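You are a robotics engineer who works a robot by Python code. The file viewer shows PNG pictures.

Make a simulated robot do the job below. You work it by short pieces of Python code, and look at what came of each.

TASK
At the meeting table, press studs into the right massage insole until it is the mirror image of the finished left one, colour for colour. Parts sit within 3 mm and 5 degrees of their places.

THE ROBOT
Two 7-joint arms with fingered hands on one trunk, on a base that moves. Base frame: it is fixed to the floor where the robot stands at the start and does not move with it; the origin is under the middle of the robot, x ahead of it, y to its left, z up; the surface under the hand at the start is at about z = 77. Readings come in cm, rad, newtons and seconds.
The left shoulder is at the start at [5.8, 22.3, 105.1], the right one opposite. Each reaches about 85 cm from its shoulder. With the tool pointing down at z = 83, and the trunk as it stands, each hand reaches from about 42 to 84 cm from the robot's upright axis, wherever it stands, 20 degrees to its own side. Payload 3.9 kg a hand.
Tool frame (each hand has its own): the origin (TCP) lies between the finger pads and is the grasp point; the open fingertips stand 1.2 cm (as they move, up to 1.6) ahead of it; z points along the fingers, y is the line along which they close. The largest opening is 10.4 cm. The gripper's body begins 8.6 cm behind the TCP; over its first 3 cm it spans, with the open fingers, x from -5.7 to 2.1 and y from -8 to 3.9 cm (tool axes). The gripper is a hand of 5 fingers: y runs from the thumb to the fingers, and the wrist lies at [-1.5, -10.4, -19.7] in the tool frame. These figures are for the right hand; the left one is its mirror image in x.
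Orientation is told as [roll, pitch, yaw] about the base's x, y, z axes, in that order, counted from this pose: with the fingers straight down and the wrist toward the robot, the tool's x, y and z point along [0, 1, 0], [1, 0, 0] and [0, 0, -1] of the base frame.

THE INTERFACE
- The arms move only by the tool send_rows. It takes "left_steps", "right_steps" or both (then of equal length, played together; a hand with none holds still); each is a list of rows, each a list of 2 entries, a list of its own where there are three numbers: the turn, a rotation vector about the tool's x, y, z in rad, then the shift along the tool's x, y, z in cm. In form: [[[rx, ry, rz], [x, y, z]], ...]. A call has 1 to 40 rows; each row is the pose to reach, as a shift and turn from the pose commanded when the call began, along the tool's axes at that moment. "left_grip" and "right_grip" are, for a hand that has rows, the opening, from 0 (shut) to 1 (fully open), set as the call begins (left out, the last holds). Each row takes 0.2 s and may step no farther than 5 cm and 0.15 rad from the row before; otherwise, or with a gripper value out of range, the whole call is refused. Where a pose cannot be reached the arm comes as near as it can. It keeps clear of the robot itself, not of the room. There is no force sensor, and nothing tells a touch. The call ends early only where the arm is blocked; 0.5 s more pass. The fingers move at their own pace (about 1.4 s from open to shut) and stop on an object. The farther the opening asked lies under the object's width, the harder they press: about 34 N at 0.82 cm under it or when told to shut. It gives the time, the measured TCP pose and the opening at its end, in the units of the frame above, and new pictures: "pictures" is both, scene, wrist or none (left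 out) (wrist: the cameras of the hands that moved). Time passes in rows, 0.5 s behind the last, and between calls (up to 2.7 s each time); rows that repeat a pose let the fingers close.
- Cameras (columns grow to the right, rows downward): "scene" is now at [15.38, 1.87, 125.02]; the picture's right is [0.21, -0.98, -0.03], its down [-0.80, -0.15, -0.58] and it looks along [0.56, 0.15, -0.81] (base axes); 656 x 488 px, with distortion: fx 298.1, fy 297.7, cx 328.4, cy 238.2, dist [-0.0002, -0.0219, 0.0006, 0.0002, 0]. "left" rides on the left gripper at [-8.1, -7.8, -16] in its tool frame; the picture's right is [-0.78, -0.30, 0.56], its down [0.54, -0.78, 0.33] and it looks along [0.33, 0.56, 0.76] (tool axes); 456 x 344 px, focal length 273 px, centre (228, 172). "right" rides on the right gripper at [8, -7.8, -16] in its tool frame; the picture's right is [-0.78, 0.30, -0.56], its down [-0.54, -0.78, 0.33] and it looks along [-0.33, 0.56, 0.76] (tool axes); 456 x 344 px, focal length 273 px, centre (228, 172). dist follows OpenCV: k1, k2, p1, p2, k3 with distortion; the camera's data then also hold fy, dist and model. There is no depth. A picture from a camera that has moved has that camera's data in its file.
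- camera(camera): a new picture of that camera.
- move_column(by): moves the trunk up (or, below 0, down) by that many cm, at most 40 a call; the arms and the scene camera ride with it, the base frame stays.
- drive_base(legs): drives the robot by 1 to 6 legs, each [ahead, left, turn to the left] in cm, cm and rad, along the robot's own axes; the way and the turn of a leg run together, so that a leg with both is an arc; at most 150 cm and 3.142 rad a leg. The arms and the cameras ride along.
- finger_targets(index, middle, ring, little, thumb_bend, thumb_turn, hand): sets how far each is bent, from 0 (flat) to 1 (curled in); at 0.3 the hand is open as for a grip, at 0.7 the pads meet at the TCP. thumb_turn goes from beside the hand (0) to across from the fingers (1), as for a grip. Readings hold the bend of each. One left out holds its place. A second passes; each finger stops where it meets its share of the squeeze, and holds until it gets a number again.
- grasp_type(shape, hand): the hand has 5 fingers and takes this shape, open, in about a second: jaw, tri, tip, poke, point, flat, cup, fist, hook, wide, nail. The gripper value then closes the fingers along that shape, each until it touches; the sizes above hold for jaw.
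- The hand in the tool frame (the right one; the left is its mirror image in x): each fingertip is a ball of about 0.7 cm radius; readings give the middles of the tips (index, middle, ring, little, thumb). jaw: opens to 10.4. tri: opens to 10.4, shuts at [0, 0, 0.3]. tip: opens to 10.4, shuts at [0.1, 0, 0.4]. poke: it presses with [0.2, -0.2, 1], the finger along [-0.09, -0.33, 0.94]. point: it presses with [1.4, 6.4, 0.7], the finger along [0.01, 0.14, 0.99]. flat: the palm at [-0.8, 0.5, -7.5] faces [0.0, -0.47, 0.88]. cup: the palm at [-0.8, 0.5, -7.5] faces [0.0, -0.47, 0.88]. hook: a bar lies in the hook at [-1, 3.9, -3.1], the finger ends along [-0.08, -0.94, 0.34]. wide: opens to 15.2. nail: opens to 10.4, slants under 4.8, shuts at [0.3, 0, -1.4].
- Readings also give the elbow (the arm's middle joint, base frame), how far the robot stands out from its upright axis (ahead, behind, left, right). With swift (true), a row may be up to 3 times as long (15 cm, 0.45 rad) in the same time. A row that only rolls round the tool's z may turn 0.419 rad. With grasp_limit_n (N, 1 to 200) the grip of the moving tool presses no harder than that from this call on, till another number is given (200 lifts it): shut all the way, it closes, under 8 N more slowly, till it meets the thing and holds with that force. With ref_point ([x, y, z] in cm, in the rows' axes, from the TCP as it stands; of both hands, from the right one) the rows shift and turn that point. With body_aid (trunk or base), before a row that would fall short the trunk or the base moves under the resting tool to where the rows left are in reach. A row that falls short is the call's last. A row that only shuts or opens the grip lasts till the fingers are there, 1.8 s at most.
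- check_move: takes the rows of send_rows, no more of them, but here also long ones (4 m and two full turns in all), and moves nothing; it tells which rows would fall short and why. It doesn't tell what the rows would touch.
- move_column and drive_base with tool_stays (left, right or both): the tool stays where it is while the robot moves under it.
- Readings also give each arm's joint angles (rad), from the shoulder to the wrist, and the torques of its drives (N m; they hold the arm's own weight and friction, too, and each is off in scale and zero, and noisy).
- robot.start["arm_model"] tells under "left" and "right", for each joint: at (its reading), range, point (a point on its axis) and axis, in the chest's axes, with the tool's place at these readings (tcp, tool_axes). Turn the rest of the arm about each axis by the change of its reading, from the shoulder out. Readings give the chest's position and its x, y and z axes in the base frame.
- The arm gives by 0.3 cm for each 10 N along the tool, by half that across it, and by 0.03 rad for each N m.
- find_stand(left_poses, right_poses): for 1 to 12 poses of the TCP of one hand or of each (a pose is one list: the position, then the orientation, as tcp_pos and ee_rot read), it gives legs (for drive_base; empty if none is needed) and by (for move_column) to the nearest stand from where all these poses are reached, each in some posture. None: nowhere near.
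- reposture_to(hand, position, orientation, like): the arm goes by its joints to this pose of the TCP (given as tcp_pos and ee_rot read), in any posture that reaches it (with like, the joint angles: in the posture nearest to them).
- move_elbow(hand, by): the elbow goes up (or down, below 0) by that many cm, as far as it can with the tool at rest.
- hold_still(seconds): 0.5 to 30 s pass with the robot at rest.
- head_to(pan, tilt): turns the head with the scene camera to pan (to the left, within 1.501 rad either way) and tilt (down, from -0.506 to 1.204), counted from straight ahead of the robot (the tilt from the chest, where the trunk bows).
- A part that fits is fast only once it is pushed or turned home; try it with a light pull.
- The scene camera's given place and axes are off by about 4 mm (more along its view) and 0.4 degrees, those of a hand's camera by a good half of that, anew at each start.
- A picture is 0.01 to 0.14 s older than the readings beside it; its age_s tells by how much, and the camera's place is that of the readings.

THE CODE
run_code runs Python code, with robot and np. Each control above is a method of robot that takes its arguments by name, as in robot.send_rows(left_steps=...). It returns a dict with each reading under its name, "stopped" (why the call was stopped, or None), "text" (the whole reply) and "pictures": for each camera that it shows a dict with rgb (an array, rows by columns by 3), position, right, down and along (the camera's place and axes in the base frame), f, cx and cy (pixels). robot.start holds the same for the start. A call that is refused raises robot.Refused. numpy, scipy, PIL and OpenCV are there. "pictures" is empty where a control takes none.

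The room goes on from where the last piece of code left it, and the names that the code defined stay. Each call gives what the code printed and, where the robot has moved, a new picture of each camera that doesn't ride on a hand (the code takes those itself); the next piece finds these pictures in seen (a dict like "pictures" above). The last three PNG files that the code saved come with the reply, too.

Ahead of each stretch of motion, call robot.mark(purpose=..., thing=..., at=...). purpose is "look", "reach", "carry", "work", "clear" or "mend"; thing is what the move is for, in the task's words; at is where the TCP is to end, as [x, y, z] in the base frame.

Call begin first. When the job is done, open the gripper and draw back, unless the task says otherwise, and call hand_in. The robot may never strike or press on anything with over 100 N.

Request:
begin()

```text
The code runs in /workdir/runs/start0.
time_s: 0.0
left_tcp_pos: [38.21, 28.68, 103.57]
left_ee_rot: [-0.002, 0.0, 0.001]
left_gripper_width: 10.35
left_shape: jaw
left_bend: [0.3, 0.3, 0.3, 0.3, 0.3, 0.97]
left_fingertips: [[-0.58, 5.77, 0.27], [1.15, 5.85, 0.35], [2.82, 6.05, -0.06], [4.27, 5.71, -1.9], [-0.02, -5.84, 0.19]]
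left_joint angles: [0.152, 1.96, 0.586, 2.297, 1.728, -1.288, 0.934]
left_joint torques: [4.86, 9.2, 5.71, -3.71, -0.5, 0.49, -0.08]
left_elbow: [7.67, 52.32, 118.54]
right_tcp_pos: [43.46, -4.25, 109.68]
right_ee_rot: [0.001, -0.002, 0.001]
right_gripper_width: 10.33
right_shape: jaw
right_bend: [0.3, 0.3, 0.3, 0.3, 0.3, 0.97]
right_fingertips: [[0.53, 5.75, 0.31], [-1.03, 5.87, 0.38], [-2.81, 5.9, -0.05], [-4.24, 5.64, -1.88], [-0.02, -5.93, 0.16]]
right_joint angles: [2.489, 0.476, -1.59, 1.897, -1.473, 1.567, -1.721]
right_joint torques: [10.68, 0.45, 5.85, -6.43, -1.14, -0.14, 0.07]
right_elbow: [27.9, -35.53, 125.38]
trunk travel left (down, up): [-17.5, 21.6]
robot x, y, heading: [0.01, -0.13, -0.002]
stands out: [51.1, 42.4, 60.1, 41.3]
chest position: [1.84, 0.13, 105.76]
chest axes: [[0.9859, -0.0002, -0.1673], [0.0, 1.0, -0.0012], [0.1673, 0.0012, 0.9859]]
head pan, tilt: [0.211, 0.785]
at 0 s; pictures: scene
```

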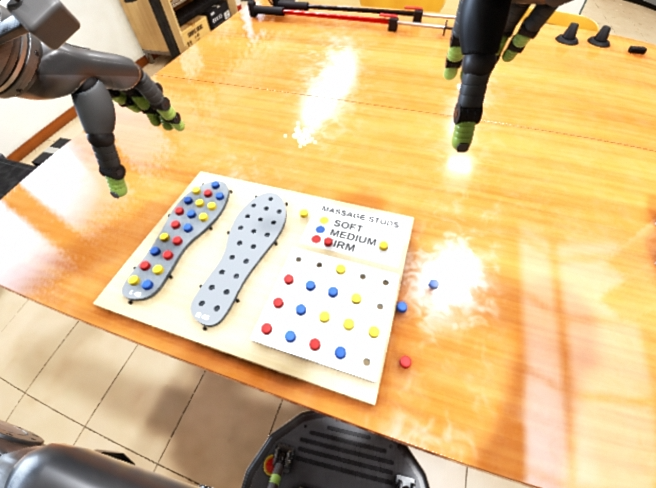

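```python
import numpy as np, cv2, json
from PIL import Image
print(robot.start.keys())
s=robot.start['pictures']['scene']
print({k:v for k,v in s.items() if k!='rgb'})
print(robot.start['arm_model'])
im=Image.fromarray(s['rgb']); 
im.crop((80,150,460,420)).resize((1520,1080),Image.BICUBIC).save('a.png')
r=robot.camera(camera='left'); print(r.keys())
Image.fromarray(r['pictures']['left']['rgb']).resize((912,688),Image.BICUBIC).save('l.png')
print({k:v for k,v in r['pictures']['left'].items() if k!='rgb'})
r=robot.camera(camera='right')
Image.fromarray(r['pictures']['right']['rgb']).resize((912,688),Image.BICUBIC).save('r.png')
print({k:v for k,v in r['pictures']['right'].items() if k!='rgb'})
```

```text
dict_keys(['stopped', 'text', 'time_s', 'left_tcp_pos', 'left_ee_rot', 'left_gripper_width', 'left_shape', 'left_bend', 'left_fingertips', 'left_joint angles', 'left_joint torques', 'left_elbow', 'right_tcp_pos', 'right_ee_rot', 'right_gripper_width', 'right_shape', 'right_bend', 'right_fingertips', 'right_joint angles', 'right_joint torques', 'right_elbow', 'trunk travel left (down, up)', 'robot x, y, heading', 'stands out', 'chest position', 'chest axes', 'head pan, tilt', 'pictures', 'arm_model'])
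{'position': array([ 15.38,   1.87, 125.02]), 'right': array([ 0.2066, -0.9778, -0.0339]), 'down': array([-0.7995, -0.1487, -0.5819]), 'along': array([ 0.564 ,  0.1474, -0.8125]), 'f': 298.1, 'cx': 328.4, 'cy': 238.2, 'fy': 297.7, 'dist': array([-0.0002, -0.0219,  0.0006,  0.0002,  0.    ]), 'model': 'radial', 'age_s': 0.054}
{'left': {'at': [0.15132, 1.95931, 0.58608, 2.29738, 1.72875, -1.28788, 0.93445], 'range': [[-1.15192, 2.96706], [-0.40143, 2.56563], [-2.56563, 2.56563], [0.03491, 2.51327], [-2.86234, 2.86234], [-2.00713, 2.00713], [-3.00197, 3.00197]], 'point': [[3.9, 15.23, 0.07], [3.9, 22.18, 0.08], [3.34, 31.27, 3.77], [3.51, 52.07, 13.64], [10.18, 45.7, 17.2], [22.43, 29.84, 21.79], [26.43, 29.85, 18.01]], 'axis': [[0.0002, -1.0, -0.0012], [0.9885, 0.0, 0.1515], [0.0576, -0.925, -0.3755], [0.6635, 0.3165, -0.6779], [-0.5958, 0.7715, -0.223], [-0.5512, -0.5948, -0.5852], [-0.7272, -0.0015, 0.6864]], 'slides': [False, False, False, False, False, False, False], 'tcp': [36.04, 28.37, 4.09], 'tool_axes': [[-0.0015, 1.0, 0.0005], [0.9858, 0.0014, 0.1677], [0.1677, 0.0008, -0.9858]]}, 'right': {'at': [2.48849, 0.4763, -1.59052, 1.8963, -1.47376, 1.56783, -1.72089], 'range': [[-1.15192, 2.96706], [-0.40143, 2.56563], [-2.56563, 2.56563], [0.03491, 2.51327], [-2.86234, 2.86234], [-2.00713, 2.00713], [-3.00197, 3.00197]], 'point': [[3.91, -15.48, 0.03], [3.91, -22.43, 0.03], [9.21, -26.94, 6.96], [22.18, -35.69, 23.85], [24.41, -26.43, 26.47], [26.58, -6.11, 28.71], [30.58, -6.1, 24.93]], 'axis': [[0.0002, -1.0, -0.0012], [0.7947, 0.0009, -0.6071], [0.5396, -0.4591, 0.7057], [-0.789, 0.0167, 0.6141], [0.1057, 0.9884, 0.109], [-0.6788, 0.1518, -0.7184], [0.727, 0.001, -0.6867]], 'slides': [False, False, False, False, False, False, False], 'tcp': [40.18, -4.57, 11.02], 'tool_axes':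 [[0.0009, 1.0, 0.0024], [0.9859, -0.0013, 0.1673], [0.1673, 0.0022, -0.9859]]}}
dict_keys(['stopped', 'text', 'taken', 'pictures'])
{'position': array([ 30.46,  20.48, 119.56]), 'right': array([-0.2959, -0.7769, -0.5558]), 'down': array([-0.7779,  0.5336, -0.3317]), 'along': array([ 0.5543,  0.3343, -0.7622]), 'f': 273.3, 'cx': 228.0, 'cy': 172.0, 'age_s': 0.033}
{'position': array([ 35.69,   3.65, 125.72]), 'right': array([ 0.2952, -0.7764,  0.5568]), 'down': array([-0.7779, -0.5337, -0.3317]), 'along': array([ 0.5548, -0.3352, -0.7615]), 'f': 273.3, 'cx': 228.0, 'cy': 172.0, 'age_s': 0.037}
at 0 s; pictures: a.png, l.png, r.png
```

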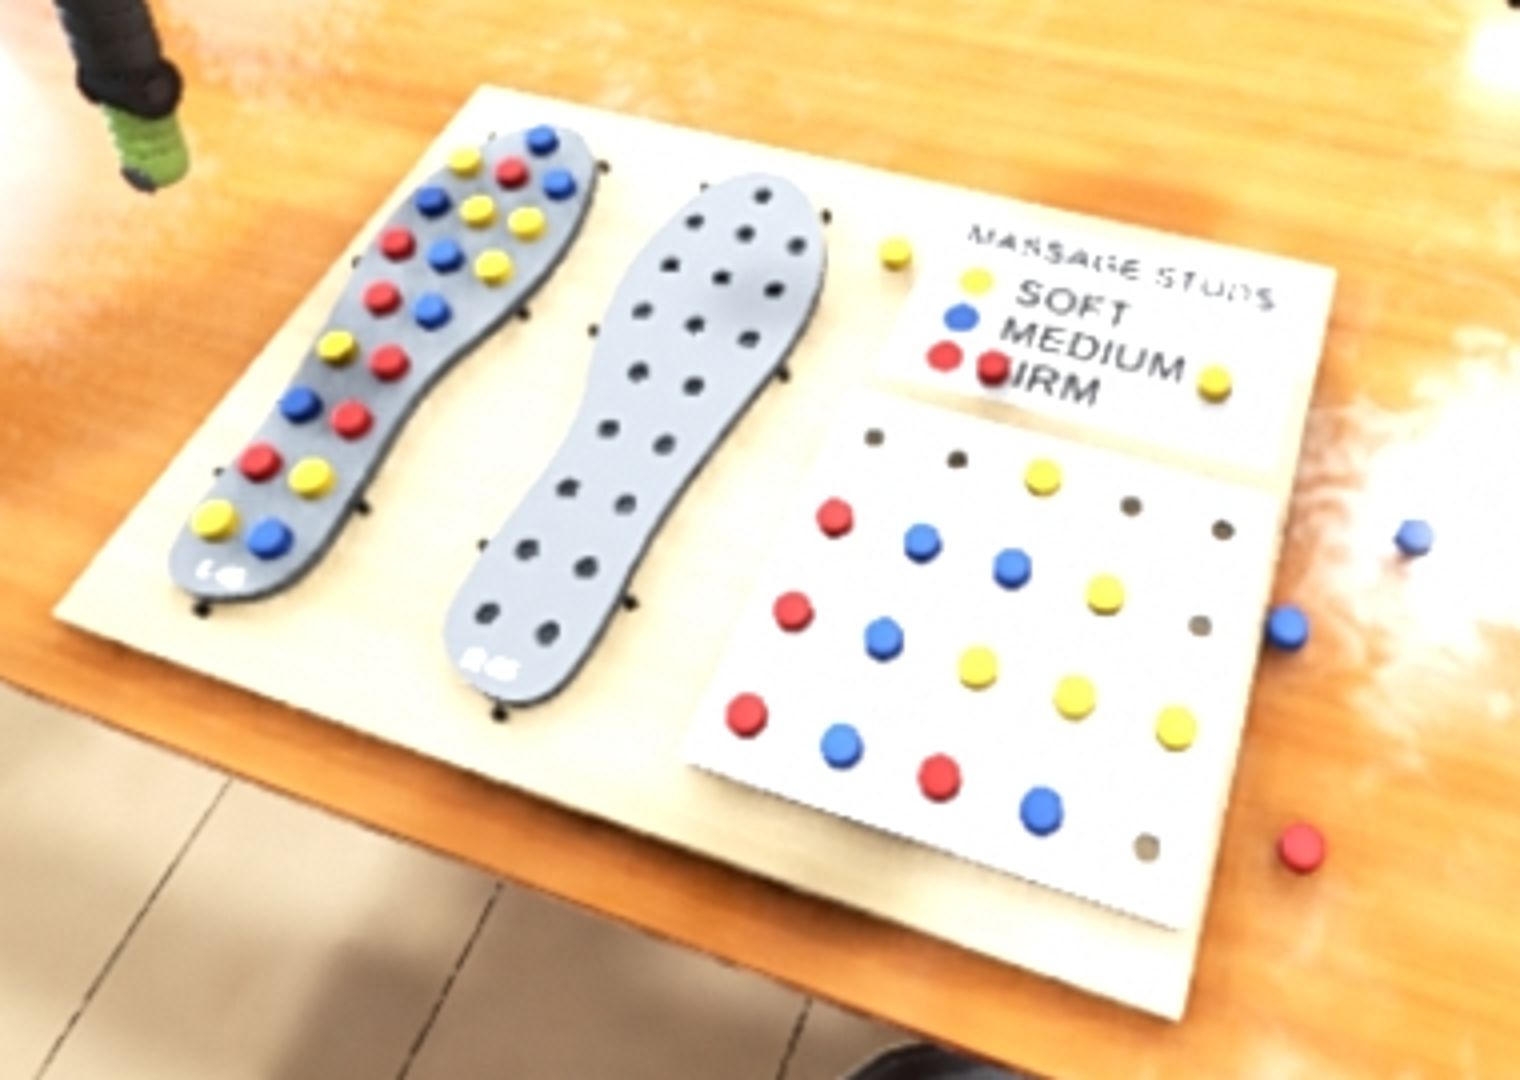

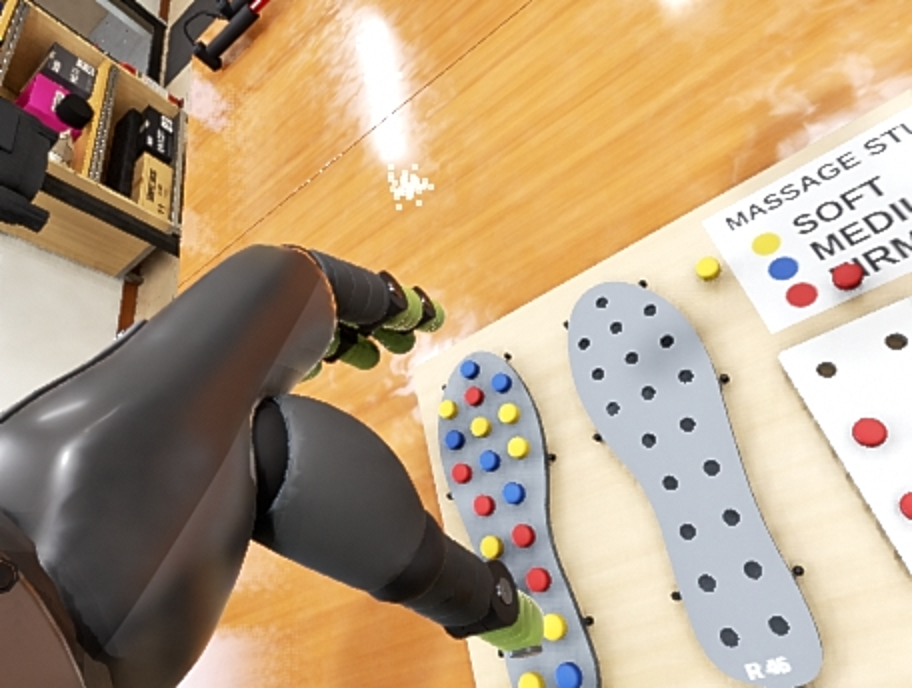

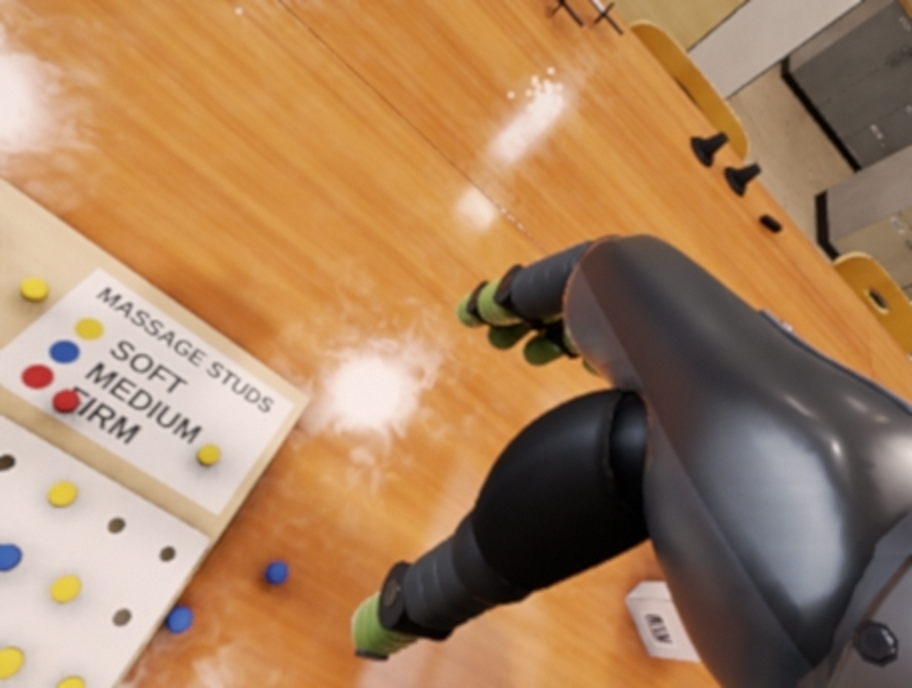

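```python
P0={'scene':robot.camera(camera='scene')['pictures']['scene'],'left':robot.camera(camera='left')['pictures']['left'],'right':robot.camera(camera='right')['pictures']['right']}
def crop(p,x0,y0,x1,y1,k,name=None,interp=cv2.INTER_CUBIC):
    a=p['rgb'][y0:y1,x0:x1]
    b=cv2.resize(a,None,fx=k,fy=k,interpolation=interp)
    if name: Image.fromarray(b).save(name)
    return b
crop(P0['scene'],290,195,450,380,7,'a.png')
crop(P0['right'],0,120,170,344,6,'r.png')
crop(P0['left'],200,100,456,344,5,'l.png')
```

```text
at 0 s; pictures: a.png, r.png, l.png
```

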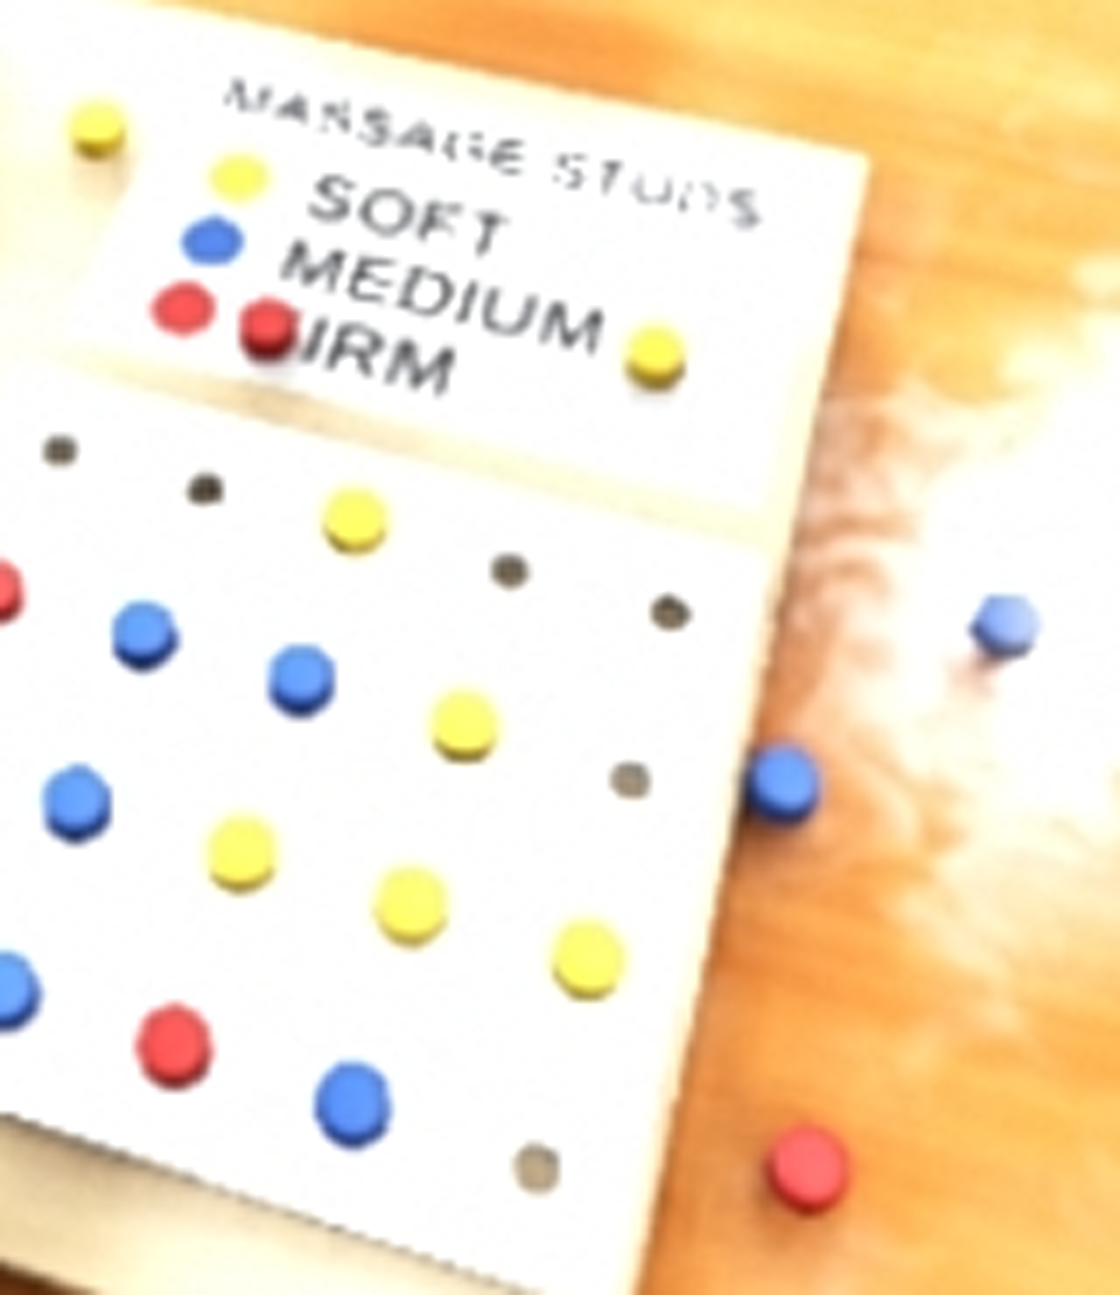

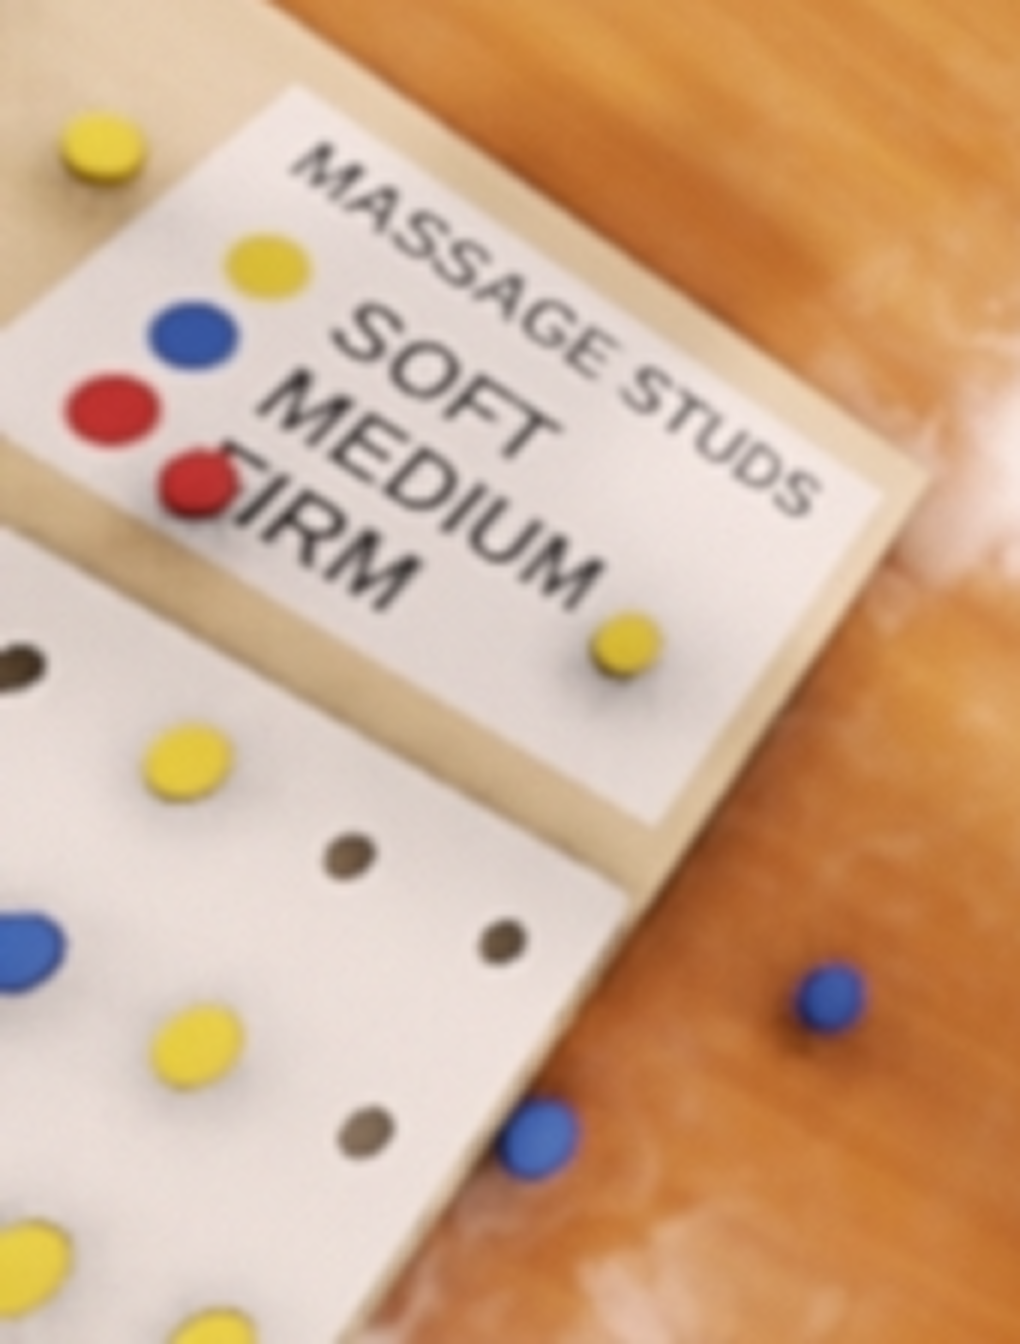

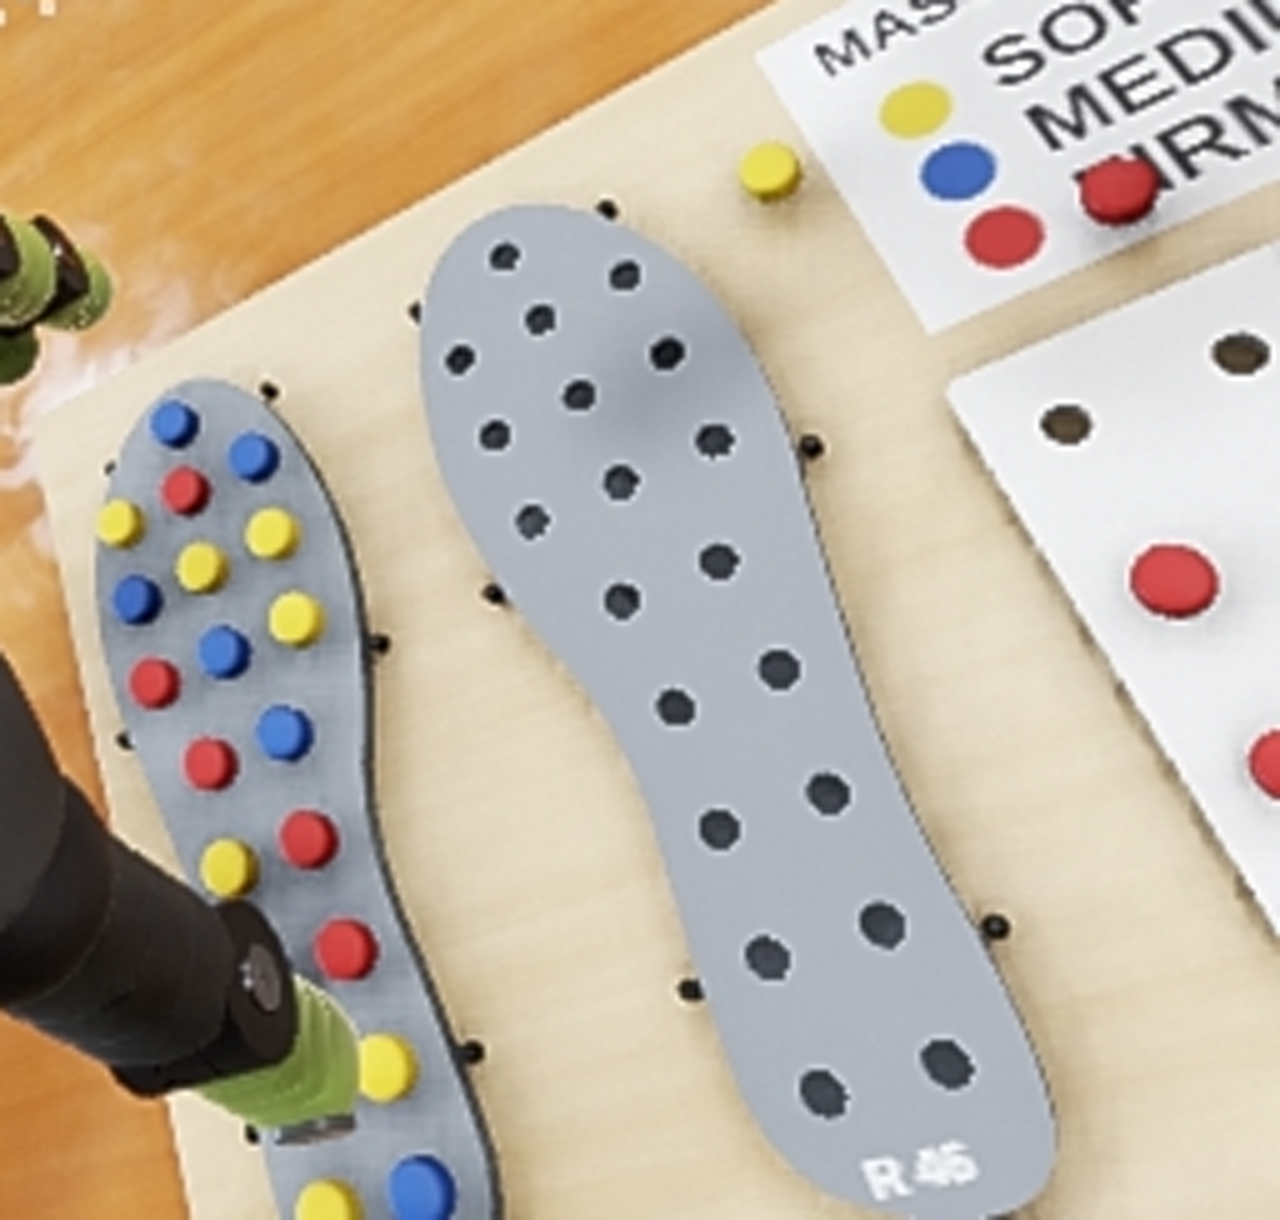

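```python
from scipy.spatial.transform import Rotation as Rot
from scipy import ndimage as ndi
from scipy.optimize import least_squares
def camR(p): 
    M=np.array([p['right'],p['down'],p['along']],float)
    u,s,vt=np.linalg.svd(M); return u@vt
def Kof(p): return np.array([[p['f'],0,p['cx']],[0,p.get('fy',p['f']),p['cy']],[0,0,1.]])
def dist(p): return np.array(p.get('dist',np.zeros(5)),float)
def ray(p,uv):
    uv=np.array(uv,float).reshape(-1,1,2)
    n=cv2.undistortPoints(uv,Kof(p),dist(p)).reshape(-1,2)
    d=np.c_[n,np.ones(len(n))]@camR(p)
    return d/np.linalg.norm(d,axis=1,keepdims=True)
def onz(p,uv,z):
    d=ray(p,uv); o=np.array(p['position'],float)
    return o+d*((z-o[2])/d[:,2])[:,None]
def proj(p,X):
    X=np.array(X,float).reshape(-1,3)
    c=(X-p['position'])@camR(p).T
    uv,_=cv2.projectPoints(c,np.zeros(3),np.zeros(3),Kof(p),dist(p))
    return uv.reshape(-1,2)
def tri(obs):
    A=np.zeros((3,3));b=np.zeros(3)
    for p,uv in obs:
        d=ray(p,uv)[0];M=np.eye(3)-np.outer(d,d);A+=M;b+=M@p['position']
    X=np.linalg.solve(A,b)
    return X,[np.round(proj(p,X)[0]-uv,2) for p,uv in obs]
def refine_dark(p,uv,r=5):
    g=p['rgb'].astype(float).mean(2)
    uv=np.array(uv,float)
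    for it in range(3):
        yy,xx=np.mgrid[:g.shape[0],:g.shape[1]]
        d=np.hypot(xx-uv[0],yy-uv[1]); m=d<=r; ring=(d>r-1)&(d<=r+0.5)
        bg=np.median(g[ring]); lo=np.sort(g[m])[:4].mean()
        w=np.clip(((bg-g)/(bg-lo)-0.2)/0.6,0,1)*m
        uv=np.array([(w*xx).sum(),(w*yy).sum()])/w.sum()
    return uv,np.sqrt(w.sum()/np.pi)
# right insole holes, rows from toe, left to right
hs=[(762,195),(695,221),(745,233),(796,245),(670,264),(721,277),(774,289),(642,310),(695,324),(748,338),(638,371),(693,385),(608,428),(664,443),(568,488),(625,503),(526,549),(585,567),(487,612),(547,632)]
hs=[((x+.5)/4-.5+80,(y+.5)/4-.5+150) for x,y in hs]
hl=[(504,256),(459,358),(540,318),(624,274),(494,434),(579,395),(667,353),(532,521),(620,482),(714,439),(621,600),(718,561),(675,707),(778,668),(719,829),(828,793),(767,957),(882,924),(822,1093),(946,1063)]
hl=[((x+.5)/5-.5+200,(y+.5)/5-.5+100) for x,y in hl]
HS=np.array([refine_dark(P0['scene'],u,4.5)[0] for u in hs]);HL=np.array([refine_dark(P0['left'],u,6.5)[0] for u in hl])
for i in range(20):
    X,e=tri([(P0['scene'],HS[i]),(P0['left'],HL[i])]); print(i,X.round(2),e,round(refine_dark(P0['left'],HL[i],6.5)[1]/273.3*np.linalg.norm(X-P0['left']['position'])*2,2))
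def S7(x,y): return np.array([(x+.5)/7-.5+290,(y+.5)/7-.5+195])
def R6(x,y): return np.array([(x+.5)/6-.5,(y+.5)/6-.5+120])
def L5(x,y): return np.array([(x+.5)/5-.5+200,(y+.5)/5-.5+100])
sc,le,ri=P0['scene'],P0['left'],P0['right']
for n,obs in dict(
 legY=[(sc,S7(240,177)),(ri,R6(268,267)),(le,L5(915,109))],
 legB=[(sc,S7(213,240)),(ri,R6(193,335)),(le,L5(958,171))],
 legR=[(sc,S7(183,308)),(ri,R6(112,410)),(le,L5(1004,237))],
 Y1=[(sc,S7(98,123)),(ri,R6(103,143)),(le,L5(770,165))],
 R1=[(sc,S7(268,320)),(ri,R6(198,478)),(le,L5(1119,183))],
 Y2=[(sc,S7(655,349)),(ri,R6(627,641))],
 B1=[(sc,S7(1007,621)),(ri,R6(833,995))],
 B2=[(sc,S7(785,777)),(ri,R6(541,1136))],
 h0=[(sc,S7(60,450)),(le,L5(1066,424))],
 h1=[(sc,S7(205,489)),(le,L5(1241,353)),(ri,R6(15,668))],
 h3=[(sc,S7(510,570)),(ri,R6(350,856))],
 h4=[(sc,S7(670,611)),(ri,R6(503,942))],
 h9=[(sc,S7(630,780)),(ri,R6(366,1132))],
 y2=[(sc,S7(355,516)),(ri,R6(188,760))],
 y8=[(sc,S7(464,721)),(ri,R6(197,1045))],
 r5=[(sc,((835+.5)/4-.5+80,(515+.5)/4-.5+150)),(le,L5(1174,577))],
).items():
    X,e=tri(obs); print(n,X.round(2),e)
```

```text
0 [55.03 24.45 79.13] [array([-0.17,  0.2 ]), array([-0.02, -0.33])] 0.95
1 [52.58 27.35 79.21] [array([-0.21,  0.22]), array([ 0.  , -0.38])] 0.92
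2 [52.31 24.48 79.14] [array([-0.21,  0.23]), array([-0.01, -0.39])] 0.98
3 [51.98 21.58 79.19] [array([-0.13,  0.15]), array([-0.01, -0.26])] 0.97
4 [49.58 27.54 79.21] [array([-0.2 ,  0.19]), array([ 0.01, -0.34])] 0.97
5 [49.24 24.65 79.25] [array([-0.14,  0.14]), array([ 0.  , -0.26])] 1.0
6 [48.95 21.8  79.25] [array([-0.18,  0.19]), array([ 0.  , -0.34])] 1.02
7 [46.4  27.75 79.4 ] [array([-0.28,  0.24]), array([ 0.04, -0.46])] 1.01
8 [46.11 24.89 79.37] [array([-0.22,  0.2 ]), array([ 0.02, -0.38])] 1.05
9 [45.82 22.02 79.33] [array([-0.17,  0.17]), array([ 0.01, -0.31])] 1.08
10 [42.96 26.57 79.37] [array([-0.23,  0.18]), array([ 0.04, -0.36])] 1.05
11 [42.67 23.69 79.36] [array([-0.27,  0.22]), array([ 0.04, -0.45])] 1.12
12 [39.66 26.69 79.45] [array([-0.35,  0.25]), array([ 0.08, -0.55])] 1.12
13 [39.33 23.82 79.48] [array([-0.2 ,  0.16]), array([ 0.04, -0.34])] 1.21
14 [36.41 27.25 79.48] [array([-0.28,  0.18]), array([ 0.07, -0.43])] 1.21
15 [36.1  24.38 79.55] [array([-0.31,  0.21]), array([ 0.07, -0.5 ])] 1.22
16 [33.25 27.73 79.52] [array([-0.32,  0.19]), array([ 0.09, -0.48])] 1.3
17 [32.97 24.89 79.47] [array([-0.29,  0.18]), array([ 0.07, -0.46])] 1.32
18 [30.2  28.09 79.56] [array([-0.35,  0.19]), array([ 0.1 , -0.52])] 1.38
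19 [29.89 25.23 79.57] [array([-0.32,  0.19]), array([ 0.08, -0.5 ])] 1.43
legY [51.7  12.16 78.71] [array([-0.38,  0.3 ]), array([ 0.42, -1.21]), array([1.28, 0.13])]
legB [49.3  12.41 78.75] [array([-0.42,  0.36]), array([ 0.42, -1.22]), array([1.29, 0.03])]
legR [46.87 12.66 78.78] [array([-0.27,  0.31]), array([ 0.31, -1.38]), array([1.4 , 0.19])]
Y1 [51.98 16.33 79.96] [array([-0.52,  0.04]), array([ 0.8 , -0.79]), array([1.01, 0.34])]
R1 [46.06 10.08 80.04] [array([-0.35,  0.19]), array([ 0.55, -1.25]), array([1.48, 0.35])]
Y2 [ 4.687e+01 -7.000e-02  8.032e+01] [array([0.23, 0.  ]), array([-0.26, -0.1 ])]
B1 [41.55 -9.37 78.76] [array([ 0.61, -0.02]), array([-0.6 , -0.18])]
B2 [36.29 -4.33 79.17] [array([0.62, 0.02]), array([-0.7 , -0.19])]
h0 [41.64 14.63 79.21] [array([-0.11,  0.11]), array([ 0.  , -0.22])]
h1 [40.99 10.61 79.51] [array([-0.11,  0.36]), array([1.82, 0.34]), array([ 0.19, -1.72])]
h3 [39.97  2.66 80.  ] [array([0.4 , 0.03]), array([-0.52, -0.16])]
h4 [39.58 -1.24 80.04] [array([0.48, 0.02]), array([-0.56, -0.17])]
h9 [35.18 -0.8  79.95] [array([0.58, 0.03]), array([-0.72, -0.19])]
y2 [40.38  6.57 80.63] [array([0.3 , 0.03]), array([-0.42, -0.14])]
y8 [35.58  3.12 80.61] [array([0.43, 0.04]), array([-0.59, -0.16])]
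r5 [37.18 15.05 79.87] [array([-0.09,  0.08]), array([ 0.01, -0.17])]
at 0 s; pictures: none, as the robot has not moved
```

```python
for n,uv,z in [('R2',S7(808,1163),78.9),('rack15',((746+.5)/4-.5+80,(712+.5)/4-.5+150),80.3),('rack18',S7(352,1100),80.3),('edge1',(0,285),77.5),('edge2',(530,487),77.5),('bc1',(93.5,302),78.7),('bc2',(375,404.5),78.7),('bc3',(413.5,217),78.7),('bc4',(201,171),78.7)]:
    print(n,onz(sc,uv,z).round(2))
pts=[(55,24.4,80.5),(30,28,80.5),(49.6,27.5,80.5),(41.5,-9.4,79),(29,-6,79),(27.5,16,80.5),(26.5,4,80.5),(52,16,80),(47,0,80)]
for yaw in (-1.2,-0.9,-0.5,0,0.67):
    try:
        r=robot.find_stand(left_poses=[list(p)+[0,0,yaw] for p in pts]); print('L',yaw,r['text'])
    except Exception as e: print(e)
for yaw in (0,0.67,1.0):
    r=robot.find_stand(right_poses=[list(p)+[0,0,yaw] for p in pts]); print('R',yaw,r['text'])
```

```text
R2 [[27.9  -5.31 78.9 ]]
rack15 [[28.19 15.88 80.3 ]]
rack18 [[26.91  4.16 80.3 ]]
edge1 [[26.14 70.04 77.5 ]]
edge2 [[ 16.04 -21.71  77.5 ]]
bc1 [[26.9  47.31 78.7 ]]
bc2 [[21.42 -1.73 78.7 ]]
bc3 [[55.72 -5.32 78.7 ]]
bc4 [[61.01 43.56 78.7 ]]
L -1.2 legs: [[0.0, 0.0, -0.262]]
by: 10.0
L -0.9 legs: []
by: 10.0
L -0.5 legs: [[0.0, 7.5, 0.0]]
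by: 10.0
L 0 legs: []
by: 20.0
L 0.67 legs: []
by: 10.0
R 0 legs: [[7.5, 22.5, 0.0]]
by: 20.0
R 0.67 legs: [[7.5, 22.5, 0.0]]
by: 20.0
R 1.0 legs: [[15.0, 15.0, 0.0]]
by: 20.0
at 0 s; pictures: scene
```

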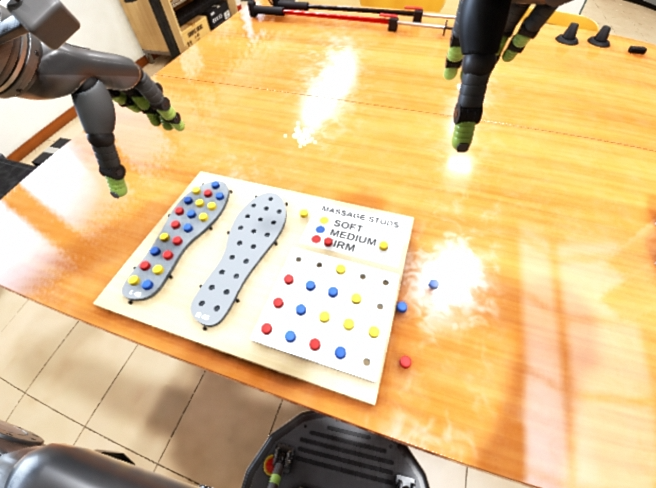

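```python
R0=np.array([[0,1,0],[1,0,0],[0,0,-1.]]).T
def Rof(e): return Rot.from_euler('xyz',e).as_matrix()@R0
def eul(R): return Rot.from_matrix(R@R0.T).as_euler('xyz')
AM=robot.start['arm_model']
def fk(hand,q,full=False):
    m=AM[hand]; R=np.eye(3); t=np.zeros(3); pts=[]
    for i in range(7):
        a=np.array(m['axis'][i]);p=np.array(m['point'][i])
        pts.append(R@p+t)
        Ri=Rot.from_rotvec(a/np.linalg.norm(a)*(q[i]-m['at'][i])).as_matrix()
        t=t+R@(p-Ri@p); R=R@Ri
    out=(R@np.array(m['tcp'])+t, R@np.array(m['tool_axes']).T)
    return out+(pts,) if full else out
st=robot.start
CP=np.array(st['chest position']);CA=np.array(st['chest axes']).T
p,R=fk('left',st['left_joint angles']);print(CP+CA@p,eul(CA@R))
def ik(hand,pos,R,q0,cp=CP,ca=CA,w=0.02):
    rg=np.array(AM[hand]['range']);mid=rg.mean(1);half=(rg[:,1]-rg[:,0])/2
    def f(q):
        p,Rr=fk(hand,q)
        return np.r_[(cp+ca@p-pos)/10,Rot.from_matrix(ca@Rr@R.T).as_rotvec(),w*((q-mid)/half)**3]
    s=least_squares(f,np.clip(q0,rg[:,0]+1e-3,rg[:,1]-1e-3),bounds=(rg[:,0],rg[:,1]),max_nfev=60)
    q=s.x
    return q,np.linalg.norm(s.fun[:6]),np.minimum(q-rg[:,0],rg[:,1]-q)
pts=[(55,24.4,80.5),(30,28,80.5),(41.5,-9.4,79),(28,-5.3,79),(28,16,80.5),(47,0,80)]
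for yaw in (-0.9,-0.3,0.67):
  for back,left,up in [(0,0,10),(10,0,0),(15,0,0),(20,0,0),(15,-8,0),(15,0,6),(15,-8,6)]:
    o=[]
    for pt in pts:
        q,e,mg=ik('left',np.array(pt),Rof([0,0,yaw]),st['left_joint angles'],cp=CP+[-back,left,up])
        o.append('%.2f/j%d:%.2f'%(e,mg.argmin(),mg.min()))
    print(yaw,back,left,up,o)
```

```text
[ 38.07530174  28.51919282 103.76531765] [ 0.00086312 -0.00164443  0.00150405]
-0.9 0 0 10 ['0.00/j3:0.96', '0.00/j3:0.17', '1.24/j0:0.00', '0.95/j0:0.00', '0.03/j3:0.00', '0.60/j0:0.00']
-0.9 10 0 0 ['0.00/j5:0.84', '0.00/j3:0.34', '0.92/j1:0.00', '0.51/j0:0.00', '0.00/j3:0.15', '0.41/j0:0.00']
-0.9 15 0 0 ['0.00/j3:0.70', '0.00/j3:0.51', '1.07/j0:0.00', '0.46/j0:0.00', '0.00/j1:0.31', '0.62/j0:0.00']
-0.9 20 0 0 ['0.09/j3:0.10', '0.00/j0:0.34', '1.27/j0:0.00', '0.54/j1:0.00', '0.00/j1:0.25', '0.87/j0:0.00']
-0.9 15 -8 0 ['0.00/j3:0.43', '0.00/j3:0.67', '0.52/j1:0.00', '0.30/j1:0.00', '0.00/j3:0.38', '0.21/j0:0.00']
-0.9 15 0 6 ['0.00/j3:0.61', '0.00/j3:0.56', '1.36/j0:0.00', '0.74/j0:0.00', '0.00/j3:0.38', '0.89/j0:0.00']
-0.9 15 -8 6 ['0.00/j3:0.25', '0.00/j3:0.71', '0.81/j0:0.00', '0.28/j0:0.00', '0.00/j0:0.36', '0.44/j0:0.00']
-0.3 0 0 10 ['0.00/j3:0.74', '0.00/j3:0.00', '1.33/j0:0.00', '1.11/j0:0.00', '0.26/j3:0.00', '0.70/j1:0.00']
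-0.3 10 0 0 ['0.00/j5:0.95', '0.00/j3:0.13', '1.01/j1:0.00', '0.60/j1:0.00', '0.24/j1:0.00', '0.50/j1:0.00']
-0.3 15 0 0 ['0.02/j0:0.00', '0.00/j3:0.30', '1.14/j1:0.00', '0.61/j1:0.00', '0.00/j3:0.17', '0.67/j1:0.00']
-0.3 20 0 0 ['0.30/j0:0.00', '0.00/j1:0.42', '1.31/j1:0.00', '0.66/j1:0.00', '0.00/j1:0.20', '0.89/j1:0.00']
-0.3 15 -8 0 ['0.00/j5:0.96', '0.00/j3:0.43', '0.60/j1:0.00', '0.52/j1:0.00', '0.00/j3:0.19', '0.23/j0:0.00']
-0.3 15 0 6 ['0.00/j1:0.98', '0.00/j3:0.35', '1.41/j0:0.00', '0.89/j1:0.00', '0.00/j0:0.13', '0.93/j1:0.00']
-0.3 15 -8 6 ['0.00/j3:0.93', '0.00/j3:0.48', '0.86/j0:0.00', '0.35/j0:0.00', '0.00/j3:0.25', '0.46/j0:0.00']
0.67 0 0 10 ['0.00/j5:0.40', '0.14/j3:0.00', '1.54/j1:0.00', '1.32/j0:0.00', '0.02/j3:0.00', '0.97/j1:0.00']
0.67 10 0 0 ['0.07/j0:0.00', '0.00/j3:0.08', '1.28/j1:0.00', '0.94/j1:0.00', '0.01/j1:0.00', '0.82/j1:0.00']
0.67 15 0 0 ['0.25/j0:0.00', '0.00/j3:0.25', '1.39/j1:0.00', '0.94/j1:0.00', '0.00/j1:0.00', '0.95/j1:0.00']
0.67 20 0 0 ['0.48/j1:0.00', '0.00/j1:0.21', '1.53/j1:0.00', '0.98/j1:0.00', '0.01/j1:0.00', '1.13/j1:0.00']
0.67 15 -8 0 ['0.07/j0:0.00', '0.00/j3:0.29', '0.91/j1:0.00', '0.55/j0:0.00', '0.00/j1:0.18', '0.57/j0:0.00']
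0.67 15 0 6 ['0.00/j5:0.67', '0.00/j0:0.17', '1.61/j1:0.00', '1.12/j1:0.00', '0.11/j0:0.00', '1.16/j1:0.00']
0.67 15 -8 6 ['0.00/j5:0.62', '0.00/j0:0.33', '1.11/j1:0.00', '0.69/j0:0.00', '0.00/j0:0.10', '0.74/j0:0.00']
at 0 s; pictures: none, as the robot has not moved
```

```python
rng=np.random.default_rng(0)
rg=np.array(AM['left']['range'])
sols=[]
for k in range(25):
    q,e,mg=ik('left',np.array([38,12,80.5]),Rof([0,0,-0.9]),rg[:,0]+rng.random(7)*(rg[:,1]-rg[:,0]),cp=CP+[-12,0,0])
    if e<0.01: 
        el=CP+[-12,0,0]+CA@fk('left',q,True)[2][3]
        sols.append(q);print(q.round(2),mg.min().round(2),el.round(1))
```

```text
[ 0.82  0.47 -0.45  1.93 -2.2   1.6   3.  ] 0.0 [13.1 36.2 82.7]
[ 1.72  0.88 -1.7   1.93 -1.77  0.8  -2.92] 0.08 [ 16.2  46.2 104.4]
[ 1.72  0.88 -1.7   1.93 -1.77  0.8  -2.92] 0.08 [ 16.2  46.2 104.4]
[ 1.72  0.88 -1.7   1.93 -1.77  0.8  -2.92] 0.08 [ 16.2  46.2 104.4]
[ 1.78  0.87 -1.78  1.93 -1.75  0.76 -2.91] 0.09 [ 16.3  46.1 105.7]
[ 1.11  0.76 -0.92  1.93  1.17 -1.24  0.06] 0.59 [14.5 43.8 91.6]
[ 1.34  0.85 -1.22  1.93  1.26 -1.06  0.13] 0.59 [15.2 45.7 96.8]
[ 0.82  0.47 -0.45  1.93 -2.2   1.6   3.  ] 0.0 [13.1 36.2 82.7]
[ 1.34  0.85 -1.22  1.93  1.26 -1.06  0.13] 0.59 [15.2 45.7 96.8]
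[ 1.13  0.77 -0.94  1.93  1.18 -1.22  0.07] 0.59 [14.6 44.  92. ]
[ 1.72  0.88 -1.7   1.93 -1.77  0.8  -2.92] 0.08 [ 16.2  46.2 104.4]
[ 1.72  0.88 -1.7   1.93 -1.77  0.8  -2.92] 0.08 [ 16.2  46.2 104.4]
[ 1.34  0.85 -1.22  1.93  1.26 -1.06  0.13] 0.59 [15.2 45.7 96.8]
[ 0.82  0.47 -0.45  1.93 -2.2   1.6   3.  ] 0.0 [13.1 36.2 82.7]
at 0 s; pictures: none, as the robot has not moved
```

```python
qs=np.array([1.5,0.85,-1.4,1.9,1.4,-1,0.2])
for yaw in (-0.9,-0.3):
  for back,left,up in [(0,0,10),(10,0,0),(15,0,0),(10,-8,0),(15,-8,0),(10,-15,0),(15,-15,0),(10,-8,6)]:
    o=[]
    for pt in pts:
        q,e,mg=ik('left',np.array(pt),Rof([0,0,yaw]),qs,cp=CP+[-back,left,up])
        o.append('%.2f/j%d:%.2f'%(e,mg.argmin(),mg.min()))
    print(yaw,back,left,up,o)
def tcp_rows(p0,R0_,poses):
    return [[Rot.from_matrix(R0_.T@R).as_rotvec().tolist(),(R0_.T@(np.array(p)-p0)).tolist()] for p,R in poses]
pl=np.array(st['left_tcp_pos']);Rl=Rof(st['left_ee_rot'])
rows=tcp_rows(pl,Rl,[((49,15,90),Rof([0,0,-0.9])),((49,15,81),Rof([0,0,-0.9])),((51,-1,81),Rof([0,0,-0.9])),((65,30,81),Rof([0,0,-0.9])),((38,3,81),Rof([0,0,-0.9]))])
print(robot.check_move(left_steps=rows)['text'])
```

```text
-0.9 0 0 10 ['0.00/j3:0.96', '0.00/j3:0.17', '0.00/j3:0.67', '0.00/j3:0.23', '0.03/j3:0.00', '0.00/j3:0.67']
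-0.9 10 0 0 ['0.00/j5:0.84', '0.00/j3:0.34', '0.00/j1:0.65', '0.00/j3:0.36', '0.00/j3:0.15', '0.00/j1:0.83']
-0.9 15 0 0 ['0.00/j3:0.70', '0.00/j3:0.51', '0.00/j1:0.59', '0.00/j3:0.51', '0.00/j3:0.32', '0.00/j1:0.73']
-0.9 10 -8 0 ['0.00/j5:0.77', '0.00/j3:0.50', '0.00/j3:0.76', '0.00/j3:0.22', '0.00/j3:0.21', '0.00/j3:0.90']
-0.9 15 -8 0 ['0.00/j3:0.43', '0.00/j3:0.67', '0.00/j1:0.80', '0.00/j3:0.39', '0.00/j3:0.38', '0.00/j1:0.91']
-0.9 10 -15 0 ['0.00/j5:0.68', '0.00/j3:0.69', '0.00/j3:0.69', '0.00/j3:0.16', '0.00/j3:0.33', '0.00/j3:0.89']
-0.9 15 -15 0 ['0.07/j3:0.11', '0.00/j3:0.85', '0.00/j3:0.90', '0.00/j3:0.34', '0.00/j3:0.49', '0.00/j5:0.92']
-0.9 10 -8 6 ['0.00/j5:0.82', '0.00/j3:0.55', '0.00/j3:0.82', '0.00/j3:0.29', '0.00/j3:0.27', '0.00/j3:0.95']
-0.3 0 0 10 ['0.00/j3:0.74', '0.00/j3:0.00', '0.00/j5:0.52', '0.00/j5:0.16', '0.26/j3:0.00', '0.00/j3:0.60']
-0.3 10 0 0 ['0.00/j5:0.95', '0.00/j3:0.13', '0.00/j1:0.55', '0.00/j3:0.34', '0.00/j3:0.00', '0.00/j5:0.76']
-0.3 15 0 0 ['0.00/j5:0.96', '0.00/j3:0.30', '0.00/j1:0.51', '0.00/j3:0.48', '0.00/j3:0.17', '0.00/j1:0.71']
-0.3 10 -8 0 ['0.00/j5:0.97', '0.00/j3:0.27', '0.00/j3:0.68', '0.00/j3:0.16', '0.00/j3:0.03', '0.00/j3:0.75']
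-0.3 15 -8 0 ['0.00/j5:0.96', '0.00/j3:0.43', '0.00/j1:0.75', '0.00/j3:0.31', '0.00/j3:0.19', '0.00/j5:0.85']
-0.3 10 -15 0 ['0.00/j5:0.96', '0.00/j3:0.44', '0.00/j3:0.57', '0.00/j3:0.06', '0.00/j3:0.12', '0.00/j3:0.71']
-0.3 15 -15 0 ['0.00/j3:0.81', '0.00/j3:0.59', '0.00/j3:0.76', '0.00/j3:0.22', '0.00/j3:0.27', '0.00/j5:0.89']
-0.3 10 -8 6 ['0.00/j5:1.06', '0.00/j3:0.33', '0.00/j5:0.71', '0.00/j3:0.23', '0.00/j3:0.09', '0.00/j3:0.80']
left hand would fall short: row 3, 4 (row 3: joint 1, 2 at its end (1 is at the shoulder); short by 4.8 cm and 0.0 rad; another posture of the arm reaches the last pose; with body_aid the robot looks for a place from which the rows are in reach)
left fingertips at the last pose, as now bent (base frame): [[41.1, -2.1, 80.7], [42.5, -1.1, 80.6], [43.9, -0.1, 81.0], [44.8, 1.1, 82.9], [34.3, 7.5, 80.8]]
at 0 s; pictures: scene
```

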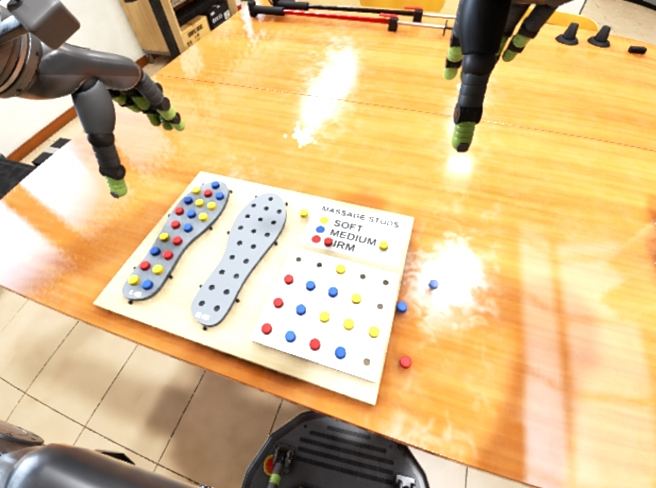

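```python
from scipy.spatial.transform import Slerp
LOG=[]
def state(r,hand='left'): return np.array(r[hand+'_tcp_pos'],float),Rof(r[hand+'_ee_rot'])
def line(p0,Ra,p1,Rb,v=3.5,w=0.11,nmin=2):
    ang=np.linalg.norm(Rot.from_matrix(Ra.T@Rb).as_rotvec()); d=np.linalg.norm(np.array(p1)-p0)
    n=max(nmin,int(np.ceil(1.5*max(d/v,ang/w))))
    rv=Rot.from_matrix(Ra.T@Rb).as_rotvec()
    out=[]
    for i in range(1,n+1):
        t=i/n;s=t*t*(3-2*t)
        out.append((p0+(np.array(p1)-p0)*s,Ra@Rot.from_rotvec(rv*s).as_matrix()))
    return out
pr,Rr=state(st,'right')
rows=tcp_rows(pr,Rr,line(pr,Rr,np.array([42,-33,106.]),Rof([0,0,0]),v=4.5))
c=robot.check_move(right_steps=rows);print(c['text'])
if 'short' not in c['text']:
    robot.mark(purpose='clear',thing='right hand, out of the way of the studs',at=[42,-33,106])
    r=robot.send_rows(right_steps=rows);print(r['stopped'],r['right_tcp_pos'])
    robot.mark(purpose='reach',thing='stand from which the studs and the right insole are in reach',at=[25.2,28.7,103.6])
    r=robot.drive_base(legs=[[-13,0,0]]);print(r['text'])
    last=r
```

```text
every row is in reach
right fingertips at the last pose, as now bent (base frame): [[47.6, -32.6, 105.8], [47.7, -34.3, 105.7], [47.7, -36.0, 106.1], [47.5, -37.5, 108.0], [35.9, -33.2, 105.9]]
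None [41.69, -33.04, 106.19]
time_s: 4.9
left_tcp_pos: [25.12, 28.4, 103.54]
left_ee_rot: [-0.002, 0.0, 0.0]
left_gripper_width: 10.39
left_shape: jaw
left_bend: [0.3, 0.3, 0.3, 0.3, 0.3, 0.97]
left_fingertips: [[-0.58, 5.77, 0.27], [1.15, 5.85, 0.35], [2.82, 6.05, -0.06], [4.27, 5.71, -1.9], [-0.02, -5.84, 0.19]]
left_joint angles: [0.148, 1.958, 0.585, 2.299, 1.726, -1.286, 0.935]
left_joint torques: [4.36, 9.03, 5.6, -3.69, -0.6, 0.55, -0.02]
left_elbow: [-5.01, 52.16, 118.52]
right_tcp_pos: [28.67, -33.2, 106.28]
right_ee_rot: [0.001, -0.002, -0.001]
right_gripper_width: 10.36
right_shape: jaw
right_bend: [0.3, 0.3, 0.3, 0.3, 0.3, 0.97]
right_fingertips: [[0.53, 5.75, 0.31], [-1.03, 5.87, 0.38], [-2.81, 5.9, -0.05], [-4.24, 5.64, -1.88], [-0.02, -5.93, 0.16]]
right_joint angles: [2.436, 1.339, -1.588, 2.089, -1.543, 1.595, -2.389]
right_joint torques: [6.86, -4.11, 6.15, -3.89, -0.89, -0.55, 0.02]
right_elbow: [0.09, -53.57, 111.06]
trunk travel left (down, up): [-17.6, 21.6]
robot x, y, heading: [-12.81, 0.42, -0.0]
stands out: [49.2, 42.5, 59.9, 60.5]
chest position: [-11.16, 0.04, 105.69]
chest axes: [[0.9863, -0.0019, -0.1647], [0.002, 1.0, 0.0002], [0.1647, -0.0005, 0.9863]]
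head pan, tilt: [0.211, 0.785]
at 5 s; pictures: scene
```

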